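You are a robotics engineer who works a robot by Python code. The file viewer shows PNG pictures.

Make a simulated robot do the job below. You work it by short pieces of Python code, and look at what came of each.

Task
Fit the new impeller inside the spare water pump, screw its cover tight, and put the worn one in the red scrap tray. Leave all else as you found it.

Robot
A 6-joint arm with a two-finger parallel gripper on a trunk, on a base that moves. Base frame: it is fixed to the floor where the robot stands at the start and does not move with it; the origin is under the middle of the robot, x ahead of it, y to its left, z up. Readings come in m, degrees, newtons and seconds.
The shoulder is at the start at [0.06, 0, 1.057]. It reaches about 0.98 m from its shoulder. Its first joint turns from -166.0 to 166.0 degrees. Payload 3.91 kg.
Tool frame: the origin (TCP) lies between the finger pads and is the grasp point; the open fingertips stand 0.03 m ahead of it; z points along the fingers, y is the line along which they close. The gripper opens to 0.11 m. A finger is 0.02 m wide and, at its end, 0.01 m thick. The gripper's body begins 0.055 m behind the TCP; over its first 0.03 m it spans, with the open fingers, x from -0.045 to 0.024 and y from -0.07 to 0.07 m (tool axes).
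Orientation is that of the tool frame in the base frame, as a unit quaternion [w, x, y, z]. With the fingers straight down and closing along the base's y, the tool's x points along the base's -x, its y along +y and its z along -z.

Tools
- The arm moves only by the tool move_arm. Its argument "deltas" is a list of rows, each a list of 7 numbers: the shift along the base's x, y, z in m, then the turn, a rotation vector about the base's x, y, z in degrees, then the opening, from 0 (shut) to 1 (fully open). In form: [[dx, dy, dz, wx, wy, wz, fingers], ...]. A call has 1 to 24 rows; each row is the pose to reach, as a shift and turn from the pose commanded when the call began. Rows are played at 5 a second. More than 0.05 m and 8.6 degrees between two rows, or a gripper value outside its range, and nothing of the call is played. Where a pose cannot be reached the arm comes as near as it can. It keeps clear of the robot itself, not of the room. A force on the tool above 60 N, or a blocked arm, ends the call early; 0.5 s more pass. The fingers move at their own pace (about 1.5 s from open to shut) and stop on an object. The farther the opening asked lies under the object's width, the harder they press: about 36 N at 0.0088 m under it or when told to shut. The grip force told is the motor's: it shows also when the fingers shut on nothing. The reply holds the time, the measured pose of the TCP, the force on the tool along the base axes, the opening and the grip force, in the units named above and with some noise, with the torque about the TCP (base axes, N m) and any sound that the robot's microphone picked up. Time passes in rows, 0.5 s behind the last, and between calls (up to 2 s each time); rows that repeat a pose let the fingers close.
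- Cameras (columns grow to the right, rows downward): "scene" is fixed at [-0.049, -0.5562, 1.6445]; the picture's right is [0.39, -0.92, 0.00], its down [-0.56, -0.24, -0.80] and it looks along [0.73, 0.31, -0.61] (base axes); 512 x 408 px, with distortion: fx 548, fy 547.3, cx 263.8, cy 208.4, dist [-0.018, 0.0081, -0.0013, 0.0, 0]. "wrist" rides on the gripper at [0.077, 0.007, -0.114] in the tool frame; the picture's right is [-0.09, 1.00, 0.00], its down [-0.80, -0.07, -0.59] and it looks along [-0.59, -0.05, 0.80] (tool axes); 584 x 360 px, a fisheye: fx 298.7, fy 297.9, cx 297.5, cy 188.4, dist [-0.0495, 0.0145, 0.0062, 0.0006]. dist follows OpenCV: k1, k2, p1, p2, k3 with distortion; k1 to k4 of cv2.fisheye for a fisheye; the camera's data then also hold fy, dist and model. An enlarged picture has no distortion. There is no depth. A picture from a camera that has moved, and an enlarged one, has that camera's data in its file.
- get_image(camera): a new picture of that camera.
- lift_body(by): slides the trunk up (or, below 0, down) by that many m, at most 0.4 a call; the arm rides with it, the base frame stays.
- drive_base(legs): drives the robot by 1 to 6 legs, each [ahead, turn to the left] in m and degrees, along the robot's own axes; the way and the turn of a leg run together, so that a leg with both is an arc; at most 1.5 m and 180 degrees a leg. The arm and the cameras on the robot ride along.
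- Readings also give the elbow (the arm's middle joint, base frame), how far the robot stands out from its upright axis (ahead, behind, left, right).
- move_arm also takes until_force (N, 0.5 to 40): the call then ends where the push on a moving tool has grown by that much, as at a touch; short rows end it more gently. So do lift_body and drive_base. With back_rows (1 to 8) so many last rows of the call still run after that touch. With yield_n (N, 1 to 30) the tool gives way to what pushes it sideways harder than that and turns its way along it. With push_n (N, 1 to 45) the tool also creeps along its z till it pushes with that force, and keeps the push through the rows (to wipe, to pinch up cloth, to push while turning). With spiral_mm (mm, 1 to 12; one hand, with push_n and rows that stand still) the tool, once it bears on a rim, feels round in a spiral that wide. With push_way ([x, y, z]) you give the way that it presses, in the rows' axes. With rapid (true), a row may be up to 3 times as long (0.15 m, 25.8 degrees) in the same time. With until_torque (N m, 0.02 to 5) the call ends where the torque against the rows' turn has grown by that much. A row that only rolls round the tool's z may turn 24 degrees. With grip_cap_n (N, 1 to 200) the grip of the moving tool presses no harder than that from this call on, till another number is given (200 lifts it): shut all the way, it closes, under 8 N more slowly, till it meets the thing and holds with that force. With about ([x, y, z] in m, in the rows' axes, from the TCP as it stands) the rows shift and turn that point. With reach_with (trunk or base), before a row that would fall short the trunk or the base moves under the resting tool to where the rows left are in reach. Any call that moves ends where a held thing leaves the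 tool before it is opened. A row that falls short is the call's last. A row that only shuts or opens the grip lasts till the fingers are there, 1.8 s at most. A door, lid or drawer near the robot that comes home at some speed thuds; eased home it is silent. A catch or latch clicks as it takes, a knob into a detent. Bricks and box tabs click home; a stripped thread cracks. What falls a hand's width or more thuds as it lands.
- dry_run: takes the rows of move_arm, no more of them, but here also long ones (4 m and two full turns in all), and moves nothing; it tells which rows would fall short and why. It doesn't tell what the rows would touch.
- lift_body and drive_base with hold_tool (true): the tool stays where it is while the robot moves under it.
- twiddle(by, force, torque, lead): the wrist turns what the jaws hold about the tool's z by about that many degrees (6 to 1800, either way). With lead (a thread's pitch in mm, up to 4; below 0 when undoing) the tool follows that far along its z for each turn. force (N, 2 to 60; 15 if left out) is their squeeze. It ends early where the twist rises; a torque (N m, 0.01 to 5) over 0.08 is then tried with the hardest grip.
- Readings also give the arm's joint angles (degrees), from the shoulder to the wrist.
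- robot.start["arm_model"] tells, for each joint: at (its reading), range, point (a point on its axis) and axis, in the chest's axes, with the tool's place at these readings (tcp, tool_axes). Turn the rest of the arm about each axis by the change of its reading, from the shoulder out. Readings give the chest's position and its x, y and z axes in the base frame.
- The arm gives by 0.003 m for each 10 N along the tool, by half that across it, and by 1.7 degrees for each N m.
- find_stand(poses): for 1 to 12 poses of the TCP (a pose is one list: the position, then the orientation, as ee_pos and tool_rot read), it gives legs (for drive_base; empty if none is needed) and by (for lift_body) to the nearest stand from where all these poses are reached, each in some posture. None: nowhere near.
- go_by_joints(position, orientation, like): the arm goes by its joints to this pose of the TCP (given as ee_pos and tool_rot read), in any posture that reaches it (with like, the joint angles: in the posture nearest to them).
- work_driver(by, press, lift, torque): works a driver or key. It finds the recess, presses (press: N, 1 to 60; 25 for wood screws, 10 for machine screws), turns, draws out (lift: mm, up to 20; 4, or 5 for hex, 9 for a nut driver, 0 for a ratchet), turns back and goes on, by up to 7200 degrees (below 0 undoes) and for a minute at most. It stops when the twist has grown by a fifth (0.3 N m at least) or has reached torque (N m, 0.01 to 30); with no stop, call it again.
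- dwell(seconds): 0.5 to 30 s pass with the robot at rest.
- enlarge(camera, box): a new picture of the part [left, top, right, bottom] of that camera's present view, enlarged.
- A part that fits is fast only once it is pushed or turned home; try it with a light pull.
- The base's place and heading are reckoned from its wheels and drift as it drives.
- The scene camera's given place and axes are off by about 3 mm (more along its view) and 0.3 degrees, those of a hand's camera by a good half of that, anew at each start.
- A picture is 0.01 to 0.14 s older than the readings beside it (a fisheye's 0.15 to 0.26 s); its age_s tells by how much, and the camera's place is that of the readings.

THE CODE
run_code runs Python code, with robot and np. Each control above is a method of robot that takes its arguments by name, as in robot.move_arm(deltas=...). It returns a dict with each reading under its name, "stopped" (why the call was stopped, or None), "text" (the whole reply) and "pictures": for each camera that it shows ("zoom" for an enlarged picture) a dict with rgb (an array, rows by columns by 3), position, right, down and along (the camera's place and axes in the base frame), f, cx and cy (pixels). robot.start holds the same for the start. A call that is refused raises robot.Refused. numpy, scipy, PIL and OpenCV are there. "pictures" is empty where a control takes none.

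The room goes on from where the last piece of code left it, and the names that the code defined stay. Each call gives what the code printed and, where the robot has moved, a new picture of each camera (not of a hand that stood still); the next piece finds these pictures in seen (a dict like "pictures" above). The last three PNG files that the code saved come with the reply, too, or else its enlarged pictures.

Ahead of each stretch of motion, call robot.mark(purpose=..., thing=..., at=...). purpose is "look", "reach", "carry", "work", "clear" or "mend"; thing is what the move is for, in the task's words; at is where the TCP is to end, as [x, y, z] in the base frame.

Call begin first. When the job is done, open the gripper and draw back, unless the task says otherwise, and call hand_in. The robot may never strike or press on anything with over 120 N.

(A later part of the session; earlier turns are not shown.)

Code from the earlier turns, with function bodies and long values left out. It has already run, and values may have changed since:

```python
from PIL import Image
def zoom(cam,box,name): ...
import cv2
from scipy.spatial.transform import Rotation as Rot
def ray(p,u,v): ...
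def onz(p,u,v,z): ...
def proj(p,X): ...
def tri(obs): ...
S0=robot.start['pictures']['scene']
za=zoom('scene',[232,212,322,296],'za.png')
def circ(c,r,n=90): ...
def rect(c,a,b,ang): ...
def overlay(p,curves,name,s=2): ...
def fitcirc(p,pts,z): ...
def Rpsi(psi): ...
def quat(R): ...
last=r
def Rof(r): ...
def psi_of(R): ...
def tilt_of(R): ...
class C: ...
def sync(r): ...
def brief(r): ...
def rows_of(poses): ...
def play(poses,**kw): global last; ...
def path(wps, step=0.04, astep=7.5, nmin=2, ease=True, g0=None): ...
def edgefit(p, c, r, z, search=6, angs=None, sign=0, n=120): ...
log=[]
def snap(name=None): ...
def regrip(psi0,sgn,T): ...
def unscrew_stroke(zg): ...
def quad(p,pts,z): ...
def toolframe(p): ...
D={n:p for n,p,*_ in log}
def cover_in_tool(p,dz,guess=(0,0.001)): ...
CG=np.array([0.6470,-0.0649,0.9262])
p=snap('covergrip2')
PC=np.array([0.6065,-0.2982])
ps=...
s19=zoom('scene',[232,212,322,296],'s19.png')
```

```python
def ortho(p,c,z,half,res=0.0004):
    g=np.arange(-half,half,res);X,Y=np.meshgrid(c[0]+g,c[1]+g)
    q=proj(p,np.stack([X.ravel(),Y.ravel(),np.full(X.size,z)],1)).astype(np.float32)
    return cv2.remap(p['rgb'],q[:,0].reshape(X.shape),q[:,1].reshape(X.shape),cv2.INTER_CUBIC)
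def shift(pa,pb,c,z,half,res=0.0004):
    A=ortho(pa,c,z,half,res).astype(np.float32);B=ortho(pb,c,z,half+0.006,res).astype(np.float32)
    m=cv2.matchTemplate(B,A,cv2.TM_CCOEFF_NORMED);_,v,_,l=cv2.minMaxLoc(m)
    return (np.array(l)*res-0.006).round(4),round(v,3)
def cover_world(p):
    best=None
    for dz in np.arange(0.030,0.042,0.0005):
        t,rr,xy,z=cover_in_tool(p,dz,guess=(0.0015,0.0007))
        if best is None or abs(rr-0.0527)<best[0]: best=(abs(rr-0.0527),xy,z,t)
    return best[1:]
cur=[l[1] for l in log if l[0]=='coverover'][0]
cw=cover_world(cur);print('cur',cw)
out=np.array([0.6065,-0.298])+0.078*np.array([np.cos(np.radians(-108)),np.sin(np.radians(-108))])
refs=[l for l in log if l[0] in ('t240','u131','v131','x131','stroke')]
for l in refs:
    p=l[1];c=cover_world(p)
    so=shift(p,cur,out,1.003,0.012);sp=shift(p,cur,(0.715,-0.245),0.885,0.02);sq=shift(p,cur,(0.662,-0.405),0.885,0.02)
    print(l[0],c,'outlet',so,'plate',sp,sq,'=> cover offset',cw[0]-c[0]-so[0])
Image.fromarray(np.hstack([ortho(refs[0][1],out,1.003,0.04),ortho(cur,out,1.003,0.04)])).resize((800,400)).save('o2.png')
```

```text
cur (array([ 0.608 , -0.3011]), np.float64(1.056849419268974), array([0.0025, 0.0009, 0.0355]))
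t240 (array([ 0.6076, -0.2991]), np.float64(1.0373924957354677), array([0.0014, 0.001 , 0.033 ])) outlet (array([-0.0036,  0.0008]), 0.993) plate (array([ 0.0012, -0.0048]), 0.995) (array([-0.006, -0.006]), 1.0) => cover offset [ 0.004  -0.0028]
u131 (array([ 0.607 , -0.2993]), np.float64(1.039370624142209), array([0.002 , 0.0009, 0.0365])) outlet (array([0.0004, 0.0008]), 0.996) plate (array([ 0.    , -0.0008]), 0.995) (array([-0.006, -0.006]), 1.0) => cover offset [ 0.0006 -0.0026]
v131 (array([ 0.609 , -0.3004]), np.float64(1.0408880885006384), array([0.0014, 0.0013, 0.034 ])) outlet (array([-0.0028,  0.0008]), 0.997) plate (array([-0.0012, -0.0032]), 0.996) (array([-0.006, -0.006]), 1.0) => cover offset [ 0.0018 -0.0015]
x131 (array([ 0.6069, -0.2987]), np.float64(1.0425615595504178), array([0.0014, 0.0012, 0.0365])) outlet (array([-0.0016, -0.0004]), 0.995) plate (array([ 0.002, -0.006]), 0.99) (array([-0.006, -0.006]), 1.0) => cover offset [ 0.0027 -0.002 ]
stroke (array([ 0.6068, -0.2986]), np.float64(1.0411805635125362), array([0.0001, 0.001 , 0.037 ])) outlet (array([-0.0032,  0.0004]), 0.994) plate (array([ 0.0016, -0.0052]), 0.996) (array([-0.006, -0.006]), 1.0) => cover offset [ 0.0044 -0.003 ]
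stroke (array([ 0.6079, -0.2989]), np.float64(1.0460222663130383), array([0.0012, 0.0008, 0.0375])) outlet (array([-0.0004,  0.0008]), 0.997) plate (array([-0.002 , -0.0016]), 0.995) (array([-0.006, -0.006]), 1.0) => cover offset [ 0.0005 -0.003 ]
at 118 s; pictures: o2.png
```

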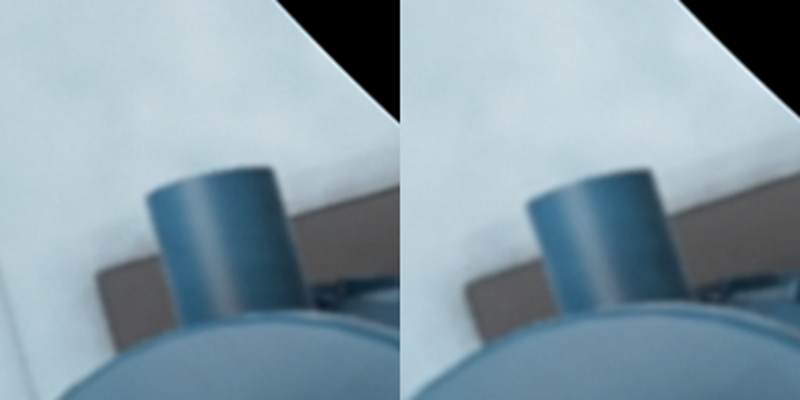

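```python
cur2=robot.get_image(camera='wrist')['pictures']['wrist']
print(toolframe(cur)[0],toolframe(cur2)[0],tilt_of(toolframe(cur2)[1]))
cw=cover_world(cur2)
for l in (refs[1],refs[-1]):
    p=l[1];c=cover_world(p);so=shift(p,cur2,out,1.003,0.012)
    print(l[0],so,'=> cover offset',cw[0]-c[0]-so[0])
s20=zoom('scene',[232,212,322,296],'s20.png')
def coverfit_scene(p,zs):
    for z in zs:
        x,e=edgefit(p,(0.609,-0.2985),0.053,z,search=7,angs=np.r_[np.arange(70,150,3),np.arange(255,335,3)])
        print(round(z,4),x,e)
coverfit_scene(za,[1.0355]);coverfit_scene(s19,[1.0585]);coverfit_scene(s20,[1.0585])
```

```text
[ 0.607  -0.2987  1.0923] [ 0.607  -0.2987  1.0923] [ 0.1086 -0.0613]
u131 (array([0.0004, 0.0008]), 0.996) => cover offset [ 0.0006 -0.0026]
stroke (array([-0.0004,  0.0008]), 0.997) => cover offset [ 0.0005 -0.003 ]
s20.png (410, 512, 3) {'position': array([-0.049 , -0.5562,  1.6445]), 'right': array([ 0.3944, -0.919 ,  0.    ]), 'down': array([-0.5572, -0.2391, -0.7952]), 'along': array([ 0.7308,  0.3136, -0.6063]), 'f': 2663.2, 'cx': 191.7, 'cy': -17.5, 'age_s': 0.073}
1.0355 [ 0.6083 -0.2981  0.0532] 0.00013566965309074613
1.0585 [ 0.6078 -0.3007  0.053 ] 0.0001994894662652076
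1.0585 [ 0.6078 -0.3007  0.053 ] 0.00019025519571289756
at 118 s; pictures: s20.png
```

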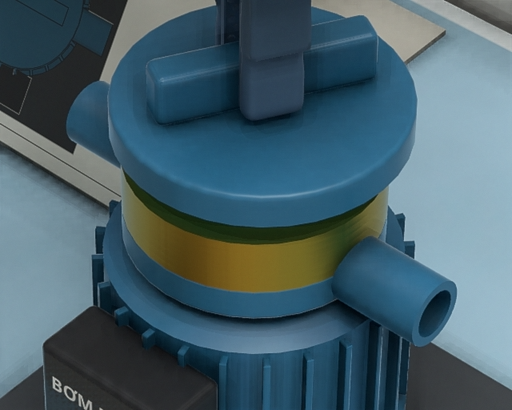

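```python
P2=np.array([0.6065,-0.2964])
r=play([(np.array([*P2,z]),C.R,0.0) for z in (1.088,1.084,1.083)])
cur3=snap('coverlow');cw=cover_world(cur3)
for l in (refs[1],refs[-1]):
    p=l[1];c=cover_world(p);so=shift(p,cur3,out,1.003,0.012)
    print(l[0],so,'=> cover offset',cw[0]-c[0]-so[0])
s21=zoom('scene',[232,212,322,296],'s21.png')
coverfit_scene(s21,[1.0585-(1.0918-r['ee_pos'][2])])
```

```text
t 118.8 pos [ 0.6073 -0.2954  1.0835] psi 131.3 tilt [ 0.06 -0.15] F [0.5, -0.8, -3.3] T [0.02, 0.0, 0.06] open 0.0138 grip 36.4 j [16.7, 10.7, 0.0, 109.7, -0.1, 59.4, -166.0] stop None
   > joints allow a turn about the tool's z of: [330.0, 0.0]
u131 (array([0.0004, 0.0004]), 0.998) => cover offset [0.001  0.0004]
stroke (array([-0.0004,  0.0004]), 0.998) => cover offset [ 0.0009 -0.0001]
s21.png (410, 512, 3) {'position': array([-0.049 , -0.5562,  1.6445]), 'right': array([ 0.3944, -0.919 ,  0.    ]), 'down': array([-0.5572, -0.2391, -0.7952]), 'along': array([ 0.7308,  0.3136, -0.6063]), 'f': 2663.2, 'cx': 191.7, 'cy': -17.5, 'age_s': 0.041}
1.0502 [ 0.6082 -0.2983  0.053 ] 0.00018818020367342841
at 119 s; pictures: scene, wrist, s21.png
```

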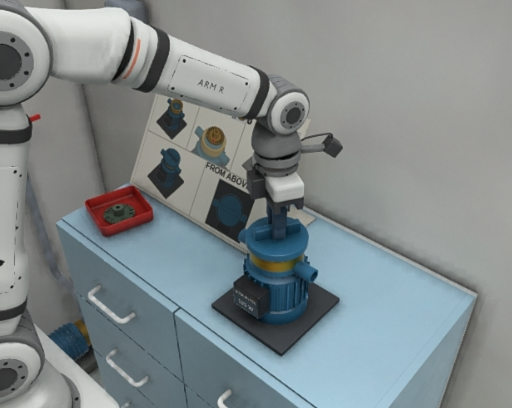

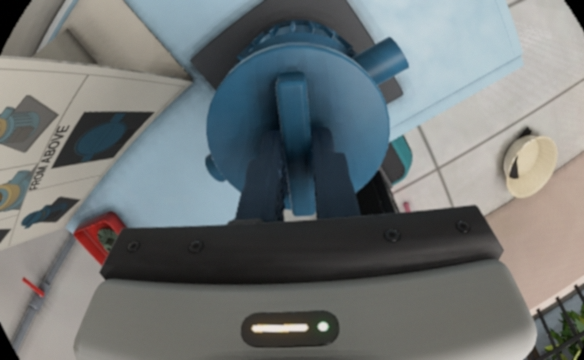

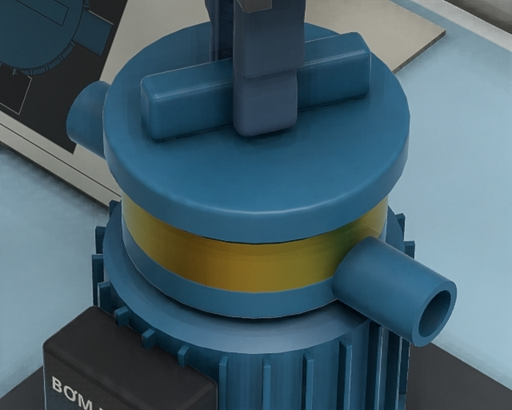

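```python
P2=np.array([0.6062,-0.2966])
r=play([(np.array([*P2,z]),C.R,0.0) for z in np.arange(1.081,1.0665,-0.002)],until_force=6)
snap('coverset')
s22=zoom('scene',[232,212,322,296],'s22.png')
coverfit_scene(s22,[1.0585-(1.0918-r['ee_pos'][2])])
```

```text
t 120.5 pos [ 0.6053 -0.2956  1.0766] psi 131.3 tilt [-0.15 -0.06] F [-1.1, 1.5, -0.6] T [0.13, 0.24, 0.01] open 0.0138 grip 35.7 j [16.9, 11.1, 0.0, 110.3, -0.1, 58.6, -166.1] stop stopped in row 6: the force on the tool changed by as much as was asked; the commanded pose now lies on the row's line, as far along as the tool got
   > joints allow a turn about the tool's z of: [330.0, 0.0]
   > stopped in row 6: the force on the tool changed by as much as was asked; the commanded pose now lies on the row's line, as far along as the tool got
s22.png (410, 512, 3) {'position': array([-0.049 , -0.5562,  1.6445]), 'right': array([ 0.3944, -0.919 ,  0.    ]), 'down': array([-0.5572, -0.2391, -0.7952]), 'along': array([ 0.7308,  0.3136, -0.6063]), 'f': 2663.2, 'cx': 191.7, 'cy': -17.5, 'age_s': 0.051}
1.0433 [ 0.6066 -0.2988  0.053 ] 0.00020042912347542283
at 121 s; pictures: scene, wrist, s22.png
```

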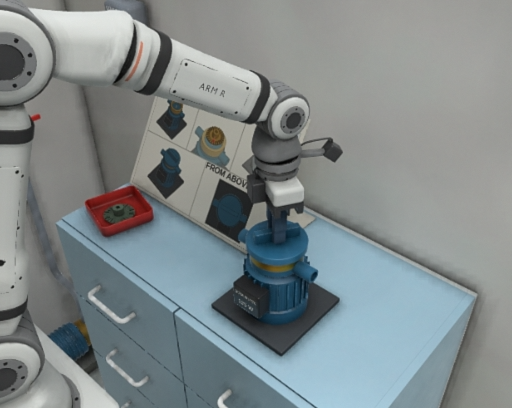

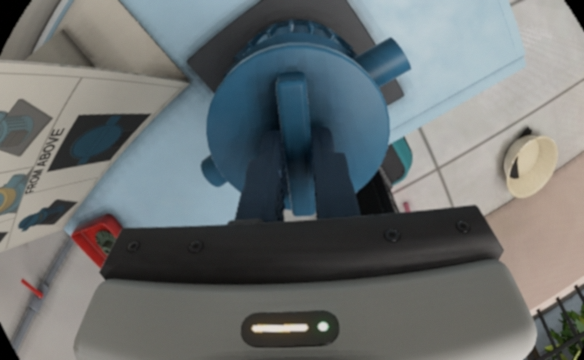

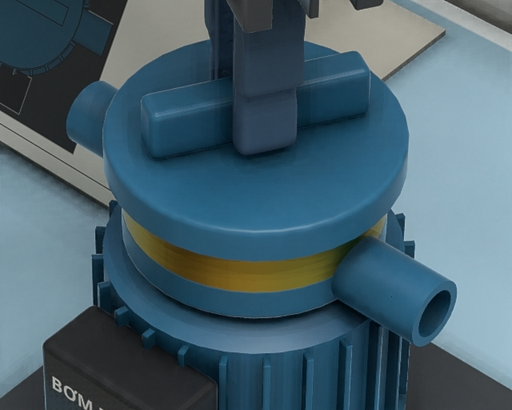

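```python
C.R=Rpsi(131);C.psi=131;C.p=np.array([*P2,1.0756])
PS=np.array([0.6065,-0.2976])
robot.mark(purpose="work",thing="pump cover",at=[*PS,1.073])
ps=[]
N=20
for i in range(1,N+1):
    t=i/N;k=min(1,t*4)
    ps.append((np.array([*(P2+(PS-P2)*k),1.0756-0.0022*k-0.003*150/360*t]),Rpsi(131-150*t),0.0))
r=play(ps,until_torque=0.5);snap('c150')
s23=zoom('scene',[232,212,322,296],'s23.png')
```

```text
t 124.9 pos [ 0.6079 -0.298   1.0744] psi -18.8 tilt [-0.02 -0.11] F [1.9, -2.3, 0.9] T [0.03, -0.1, 0.06] open 0.0138 grip 35.9 j [16.9, 11.5, 0.0, 110.0, 0.0, 58.5, -16.0] stop None
   > joints allow a turn about the tool's z of: [180.0, -150.0]
s23.png (410, 512, 3) {'position': array([-0.049 , -0.5562,  1.6445]), 'right': array([ 0.3944, -0.919 ,  0.    ]), 'down': array([-0.5572, -0.2391, -0.7952]), 'along': array([ 0.7308,  0.3136, -0.6063]), 'f': 2663.2, 'cx': 191.7, 'cy': -17.5, 'age_s': 0.102}
at 125 s; pictures: scene, wrist, s23.png
```

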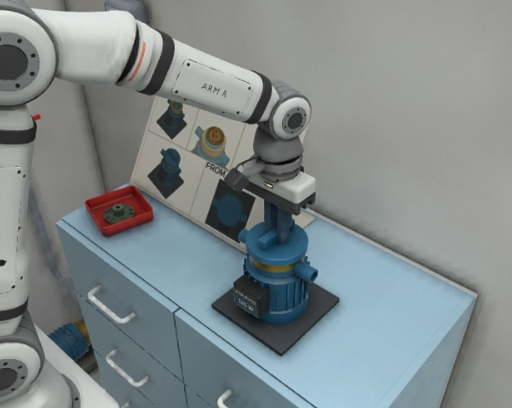

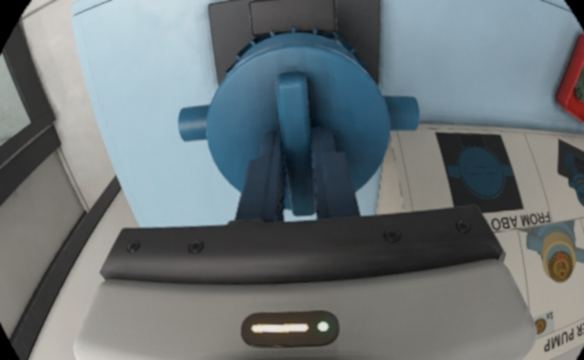

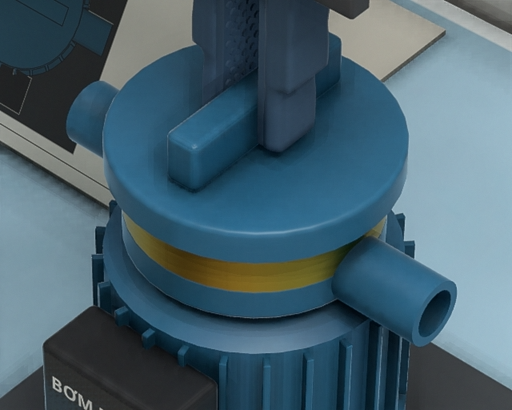

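```python
def screw(psi0,psi1,dz,N=22,**kw):
    p0=C.p.copy();ps=[]
    for i in range(1,N+1):
        t=i/N
        ps.append((p0+[0,0,dz*t],Rpsi(psi0+(psi1-psi0)*t),0.0))
    return play(ps,**kw)
robot.mark(purpose="work",thing="pump cover",at=[*PS,1.072])
r=screw(-19,-189,-0.0015,N=21,until_torque=0.5);snap('c320')
s24=zoom('scene',[232,212,322,296],'s24.png')
```

```text
t 129.4 pos [ 0.6048 -0.2978  1.0742] psi 171.4 tilt [ 0. -0.] F [-2.2, -0.8, 6.5] T [0.06, 0.12, -0.04] open 0.0138 grip 36.1 j [17.0, 11.4, 0.0, 110.3, -0.1, 58.3, 153.7] stop None
   > joints allow a turn about the tool's z of: [10.0, -320.0]
s24.png (410, 512, 3) {'position': array([-0.049 , -0.5562,  1.6445]), 'right': array([ 0.3944, -0.919 ,  0.    ]), 'down': array([-0.5572, -0.2391, -0.7952]), 'along': array([ 0.7308,  0.3136, -0.6063]), 'f': 2663.2, 'cx': 191.7, 'cy': -17.5, 'age_s': 0.076}
at 129 s; pictures: scene, wrist, s24.png
```

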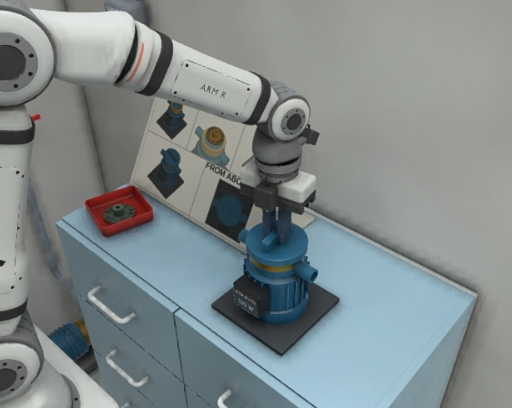

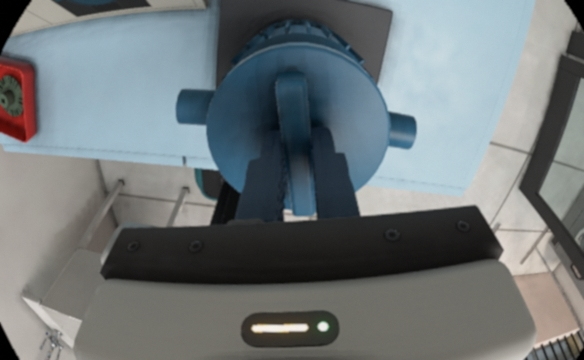

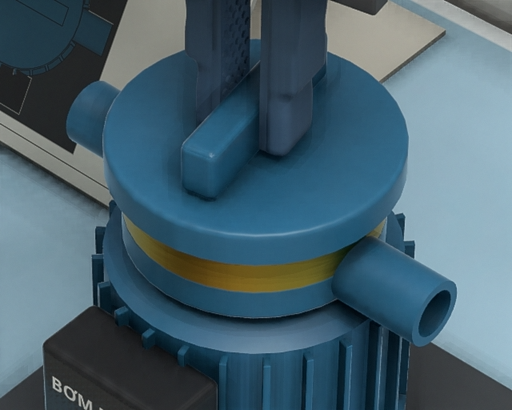

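```python
total=320
def screw_stroke(torque):
    global total
    robot.mark(purpose="reach",thing="pump cover",at=C.p.tolist())
    r=play(regrip(-189,+1,C.p.copy()))
    robot.mark(purpose="work",thing="pump cover",at=(C.p+[0,0,-0.0015]).tolist())
    r=screw(-9.1,-189,-0.0015,N=22,until_torque=torque)
    a=(-9.1-psi_of(Rof(r)))%360
    total+=a;print('total',total)
    return r
for k in range(2):
    r=screw_stroke(0.5)
    if r['stopped']: break
s25=zoom('scene',[232,212,322,296],'s25.png')
```

```text
t 134.1 pos [ 0.6056 -0.2974  1.0702] psi -8.7 tilt [0.13 0.22] F [-1.1, 0.5, 1.1] T [0.0, 0.06, -0.06] open 0.0138 grip 36.3 j [17.1, 11.7, 0.0, 110.5, 0.3, 57.8, -26.4] stop None
   > mean force: [-0.17, 0.31, 0.74]
   > joints allow a turn about the tool's z of: [190.0, -140.0]
t 138.9 pos [ 0.6061 -0.298   1.0704] psi 171.4 tilt [-0.11  0.01] F [-1.6, 0.6, 1.6] T [-0.18, -0.02, 0.07] open 0.0138 grip 35.6 j [16.9, 11.8, 0.0, 110.5, 0.0, 57.8, 153.7] stop None
   > joints allow a turn about the tool's z of: [10.0, -320.0]
total 499.50403082941216
t 143.1 pos [ 0.6044 -0.2982  1.0696] psi -8.7 tilt [ 0.11 -0.01] F [-1.8, -1.0, 2.8] T [-0.16, -0.08, -0.07] open 0.0138 grip 35.8 j [17.0, 11.6, 0.0, 110.7, 0.0, 57.6, -26.3] stop None
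   > mean force: [-1.32, -1.56, 3.28]
   > joints allow a turn about the tool's z of: [190.0, -140.0]
t 147.9 pos [ 0.6065 -0.2976  1.0695] psi 171.1 tilt [0.01 0.11] F [2.6, 0.9, 3.8] T [0.03, 0.44, 0.05] open 0.0138 grip 36.0 j [17.0, 11.9, 0.0, 110.5, 0.0, 57.6, 153.9] stop None
   > joints allow a turn about the tool's z of: [10.0, -320.0]
total 679.3508348384735
s25.png (410, 512, 3) {'position': array([-0.049 , -0.5562,  1.6445]), 'right': array([ 0.3944, -0.919 ,  0.    ]), 'down': array([-0.5572, -0.2391, -0.7952]), 'along': array([ 0.7308,  0.3136, -0.6063]), 'f': 2663.2, 'cx': 191.7, 'cy': -17.5, 'age_s': 0.075}
at 148 s; pictures: scene, wrist, s25.png
```

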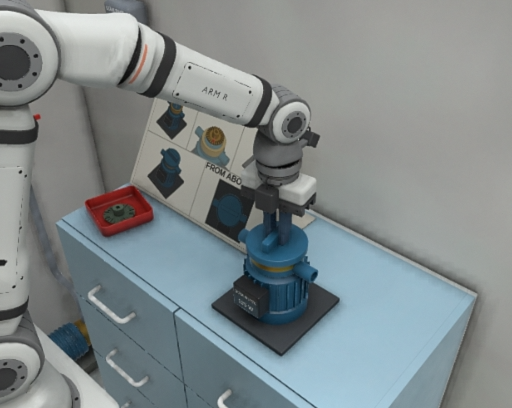

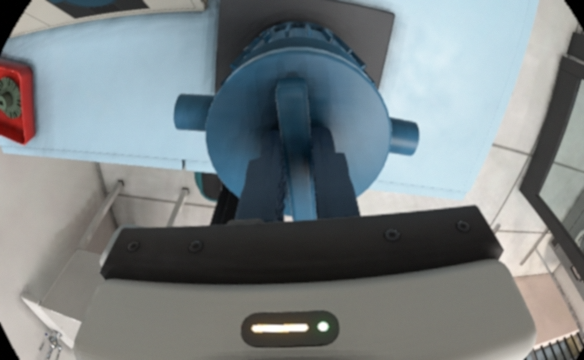

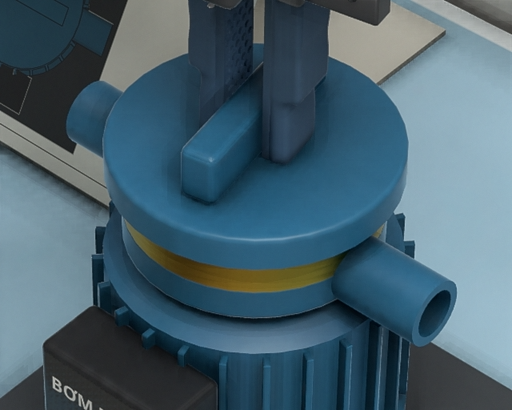

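```python
def screw_stroke(torque,up=0.0,end=-189,N=22):
    global total
    T=C.p+[0,0,up]
    robot.mark(purpose="reach",thing="pump cover",at=T.tolist())
    ps=regrip(-189,+1,T)
    if up: ps=[(T,C.R,0.2)]+ps
    r=play(ps)
    robot.mark(purpose="work",thing="pump cover",at=(C.p+[0,0,-0.0015]).tolist())
    r=screw(-9.1,end,-0.0015,N=N,until_torque=torque)
    a=(-9.1-psi_of(Rof(r)))%360
    total+=a;print('total',total)
    return r
r=screw_stroke(0.5,up=0.002)
if not r['stopped']:
    r=screw_stroke(0.6,end=-196,N=24)
s26=zoom('scene',[232,212,322,296],'s26.png')
```

```text
t 152.5 pos [ 0.6068 -0.2983  1.0705] psi -8.6 tilt [0.01 0.11] F [-2.6, -1.7, 0.9] T [-0.11, -0.06, -0.01] open 0.0138 grip 35.4 j [16.9, 11.8, 0.0, 110.5, 0.1, 57.8, -26.3] stop None
   > mean force: [-0.96, -0.87, 0.41]
   > joints allow a turn about the tool's z of: [190.0, -140.0]
t 157.3 pos [ 0.6062 -0.2973  1.0702] psi 171.4 tilt [ 0. -0.] F [-1.1, 0.4, 0.6] T [-0.07, -0.37, 0.06] open 0.0138 grip 36.4 j [17.0, 11.8, 0.0, 110.7, 0.0, 57.6, 153.8] stop None
   > joints allow a turn about the tool's z of: [10.0, -320.0]
total 858.8548570930177
t 162.1 pos [ 0.6075 -0.2975  1.0686] psi -8.9 tilt [-0.11  0.12] F [0.7, -0.8, 1.5] T [0.1, 0.28, -0.02] open 0.0138 grip 36.6 j [16.9, 11.9, 0.0, 110.6, 0.1, 57.5, -26.0] stop None
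   > mean force: [0.16, -0.38, 0.2]
   > joints allow a turn about the tool's z of: [190.0, -140.0]
t 167.3 pos [ 0.6052 -0.298   1.0686] psi 164.1 tilt [ 0. -0.] F [0.1, -0.7, 0.1] T [0.03, -0.11, 0.09] open 0.0138 grip 36.0 j [16.9, 11.8, 0.0, 110.9, -0.1, 57.3, 161.0] stop None
   > joints allow a turn about the tool's z of: [10.0, -330.0]
total 1045.6259578331953
s26.png (410, 512, 3) {'position': array([-0.049 , -0.5562,  1.6445]), 'right': array([ 0.3944, -0.919 ,  0.    ]), 'down': array([-0.5572, -0.2391, -0.7952]), 'along': array([ 0.7308,  0.3136, -0.6063]), 'f': 2663.2, 'cx': 191.7, 'cy': -17.5, 'age_s': 0.041}
at 167 s; pictures: scene, wrist, s26.png
```

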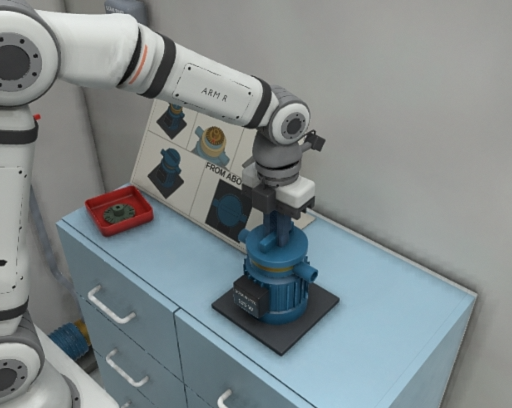

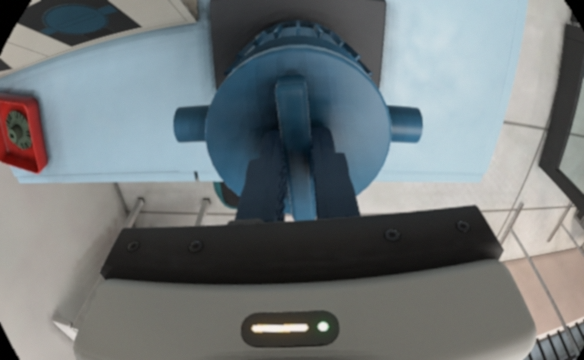

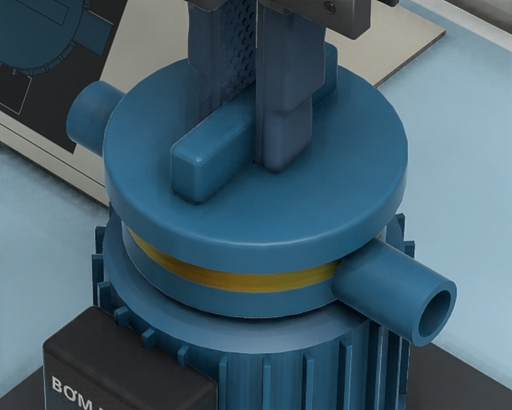

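```python
T=C.p+[0,0,0.001]
robot.mark(purpose="reach",thing="pump cover",at=T.tolist())
ps=regrip(-196,+1,C.p.copy());ps[-3:]=[(T,R_,g) for _,R_,g in ps[-3:]]
r=play(ps)
robot.mark(purpose="work",thing="pump cover",at=(C.p+[0,0,-0.0008]).tolist())
r=screw(-16.1,-126,-0.0009,N=24,until_torque=0.7)
print('total',total+(-16.1-psi_of(Rof(r)))%360)
s27=zoom('scene',[232,212,322,296],'s27.png')
s28=zoom('scene',[200,205,350,365],'s28.png')
```

```text
t 171.8 pos [ 0.605  -0.2987  1.0676] psi -15.7 tilt [0.02 0.11] F [-1.1, 1.1, 1.5] T [0.12, 0.13, 0.1] open 0.0138 grip 35.3 j [17.0, 11.8, 0.0, 110.8, 0.1, 57.4, -19.3] stop None
   > mean force: [-0.81, 0.5, 0.63]
   > joints allow a turn about the tool's z of: [190.0, -150.0]
t 174.8 pos [ 0.605  -0.2986  1.0675] psi -49.8 tilt [ 0.06 -0.15] F [-0.9, -0.6, 0.6] T [0.01, 0.01, 0.15] open 0.0138 grip 36.9 j [16.9, 11.8, 0.0, 110.8, 0.0, 57.3, 15.0] stop stopped in row 9: the torque grew by the amount asked; the commanded pose is now the measured one
   > joints allow a turn about the tool's z of: [150.0, -180.0]
   > stopped in row 9: the torque grew by the amount asked; the commanded pose is now the measured one
total 1079.3242849080377
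s27.png (410, 512, 3) {'position': array([-0.049 , -0.5562,  1.6445]), 'right': array([ 0.3944, -0.919 ,  0.    ]), 'down': array([-0.5572, -0.2391, -0.7952]), 'along': array([ 0.7308,  0.3136, -0.6063]), 'f': 2663.2, 'cx': 191.7, 'cy': -17.5, 'age_s': 0.041}
s28.png (410, 512, 3) {'position': array([-0.049 , -0.5562,  1.6445]), 'right': array([ 0.3944, -0.919 ,  0.    ]), 'down': array([-0.5572, -0.2391, -0.7952]), 'along': array([ 0.7308,  0.3136, -0.6063]), 'f': 1396.5, 'cx': 227.2, 'cy': 8.6, 'age_s': 0.041}
at 175 s; pictures: scene, wrist, s27.png, s28.png
```

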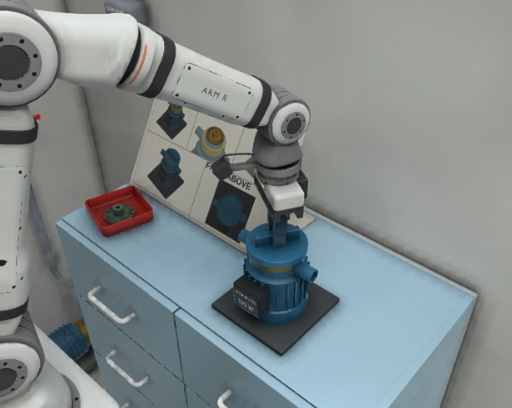

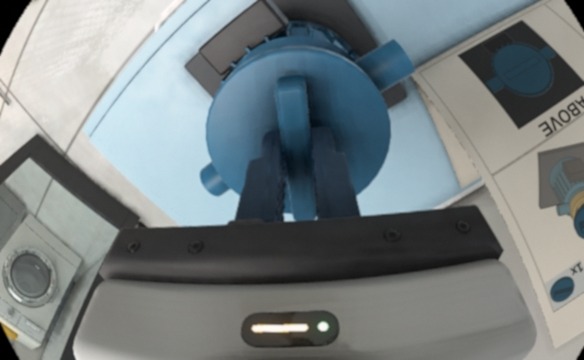

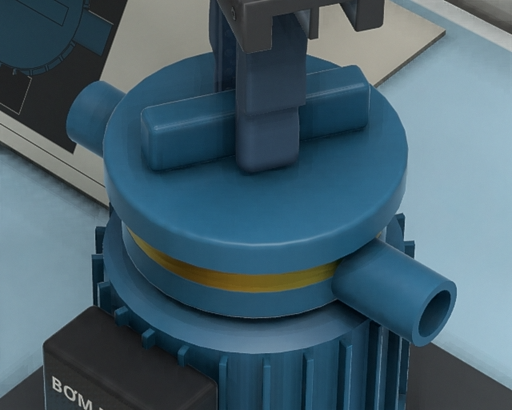

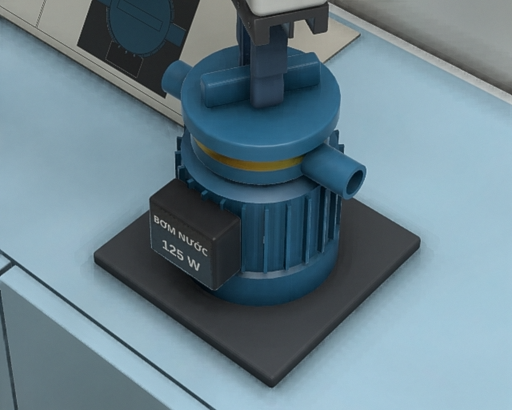

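```python
psi0=psi_of(Rof(last))
robot.mark(purpose="work",thing="pump cover",at=C.p.tolist())
ps=[(C.p.copy(),Rot.from_euler('z',-a,degrees=True)*C.R,0.0) for a in (1.5,3,4.5,6,7.5,9,10,10)]
r=play(ps,until_torque=1.1)
print('advanced',psi0-psi_of(Rof(r)))
s29=zoom('scene',[232,212,322,296],'s29.png')
s30=zoom('scene',[200,205,350,365],'s30.png')
```

```text
t 177.2 pos [ 0.6051 -0.2987  1.0674] psi -58.1 tilt [ 0.14 -0.21] F [-0.1, -1.3, 1.4] T [-0.01, -0.04, 1.07] open 0.0163 grip 36.0 j [16.9, 11.8, 0.0, 110.8, -0.1, 57.3, 23.2] stop None
   > joints allow a turn about the tool's z of: [140.0, -190.0]
advanced 8.25523011780578
s29.png (410, 512, 3) {'position': array([-0.049 , -0.5562,  1.6445]), 'right': array([ 0.3944, -0.919 ,  0.    ]), 'down': array([-0.5572, -0.2391, -0.7952]), 'along': array([ 0.7308,  0.3136, -0.6063]), 'f': 2663.2, 'cx': 191.7, 'cy': -17.5, 'age_s': 0.075}
s30.png (410, 512, 3) {'position': array([-0.049 , -0.5562,  1.6445]), 'right': array([ 0.3944, -0.919 ,  0.    ]), 'down': array([-0.5572, -0.2391, -0.7952]), 'along': array([ 0.7308,  0.3136, -0.6063]), 'f': 1396.5, 'cx': 227.2, 'cy': 8.6, 'age_s': 0.075}
at 177 s; pictures: scene, wrist, s29.png, s30.png
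```

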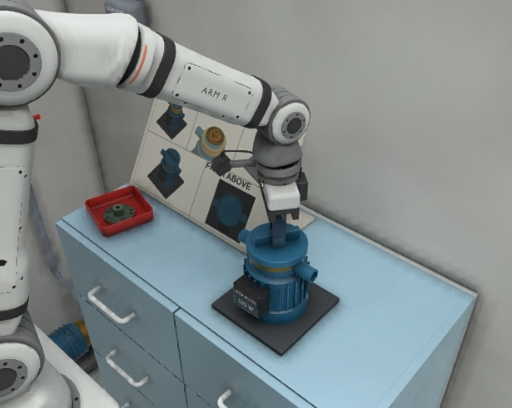

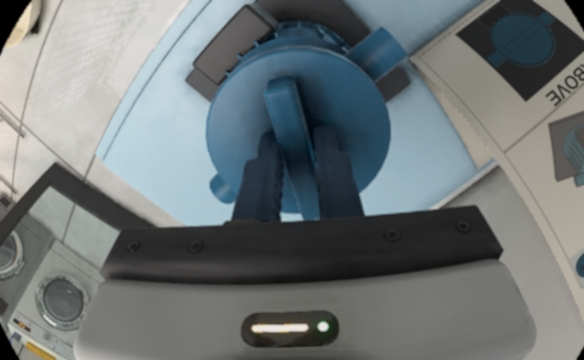

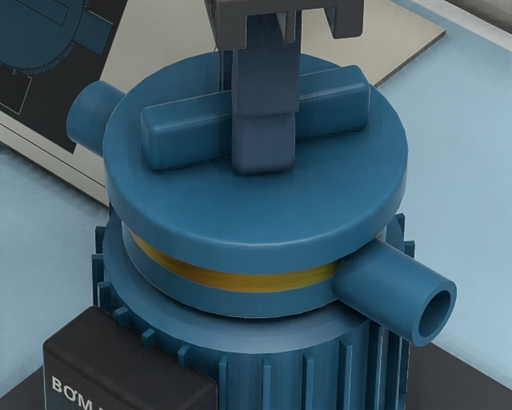

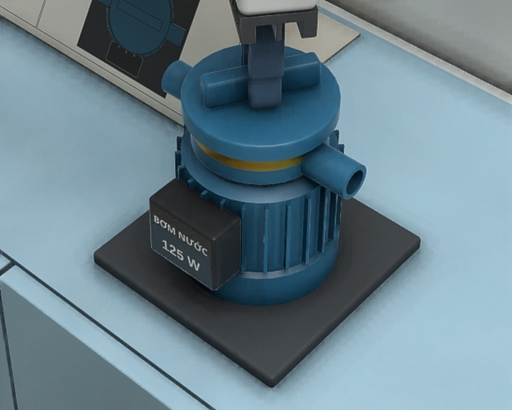

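```python
p0=C.p.copy();psi=C.psi
robot.mark(purpose="clear",thing="pump cover",at=[0.49,-0.25,1.18])
ps=[(p0,C.R,0.4)]
ps+=path([((p0[0],p0[1],1.105),psi,0.6),((0.56,-0.28,1.16),psi+8,0.85),((0.49,-0.25,1.18),psi+18,1.0)],step=0.03,g0=0.4)
r=play(ps)
f1=zoom('scene',[232,212,322,296],'f1.png')
f2=zoom('scene',[70,170,170,250],'f2.png')
A=S0['rgb'];B=robot.get_image(camera='scene')['pictures']['scene']['rgb']
Image.fromarray(np.hstack([A,B])).save('f3.png')
```

```text
t 179.7 pos [ 0.4903 -0.2484  1.1803] psi -42.1 tilt [-0.02  0.26] F [0.0, -0.2, -0.4] T [0.02, 0.01, -0.01] open 0.1099 grip 0.1 j [21.6, -10.3, 0.0, 117.2, 0.2, 73.3, 2.5] stop None
   > joints allow a turn about the tool's z of: [170.0, -170.0]
f1.png (410, 512, 3) {'position': array([-0.049 , -0.5562,  1.6445]), 'right': array([ 0.3944, -0.919 ,  0.    ]), 'down': array([-0.5572, -0.2391, -0.7952]), 'along': array([ 0.7308,  0.3136, -0.6063]), 'f': 2663.2, 'cx': 191.7, 'cy': -17.5, 'age_s': 0.046}
f2.png (410, 512, 3) {'position': array([-0.049 , -0.5562,  1.6445]), 'right': array([ 0.3944, -0.919 ,  0.    ]), 'down': array([-0.5572, -0.2391, -0.7952]), 'along': array([ 0.7308,  0.3136, -0.6063]), 'f': 2795.4, 'cx': 990.7, 'cy': 196.0, 'age_s': 0.046}
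at 180 s; pictures: scene, wrist, f1.png, f2.png, f3.png
```

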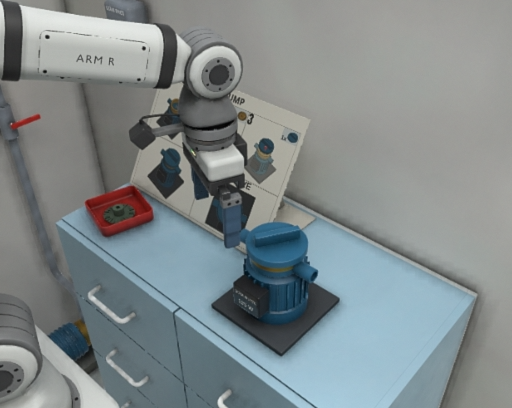

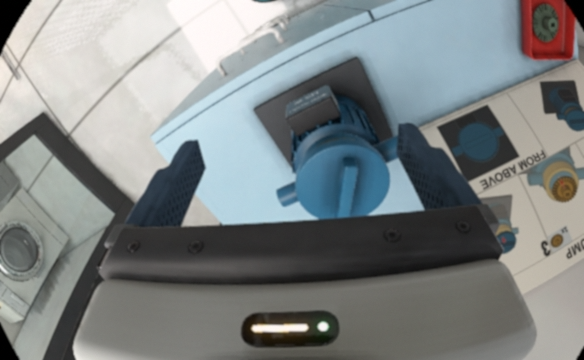

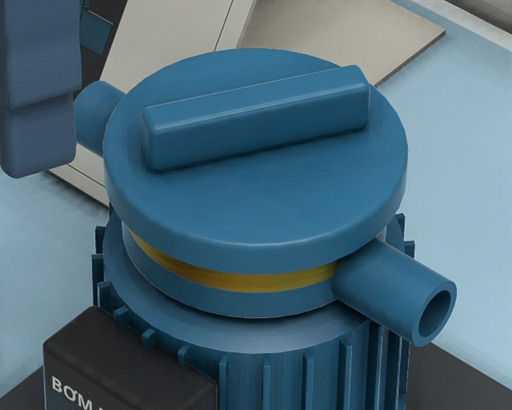

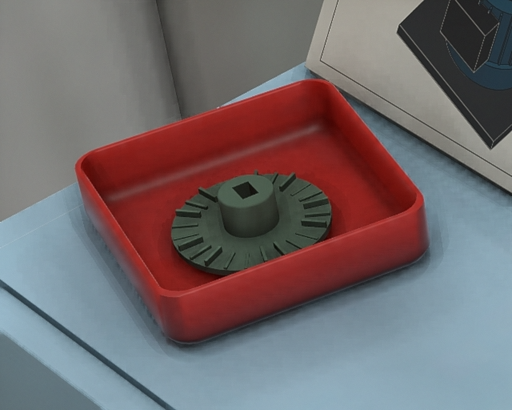

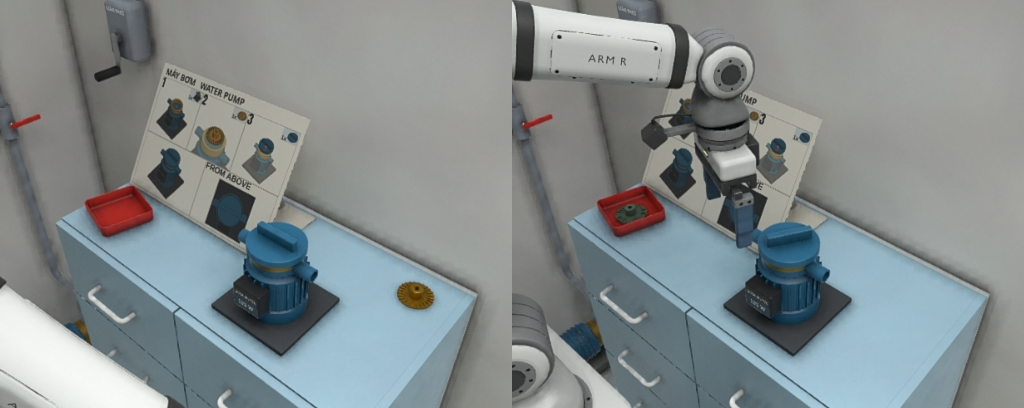

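Request:
hand_in()

```text
Handed in.
```

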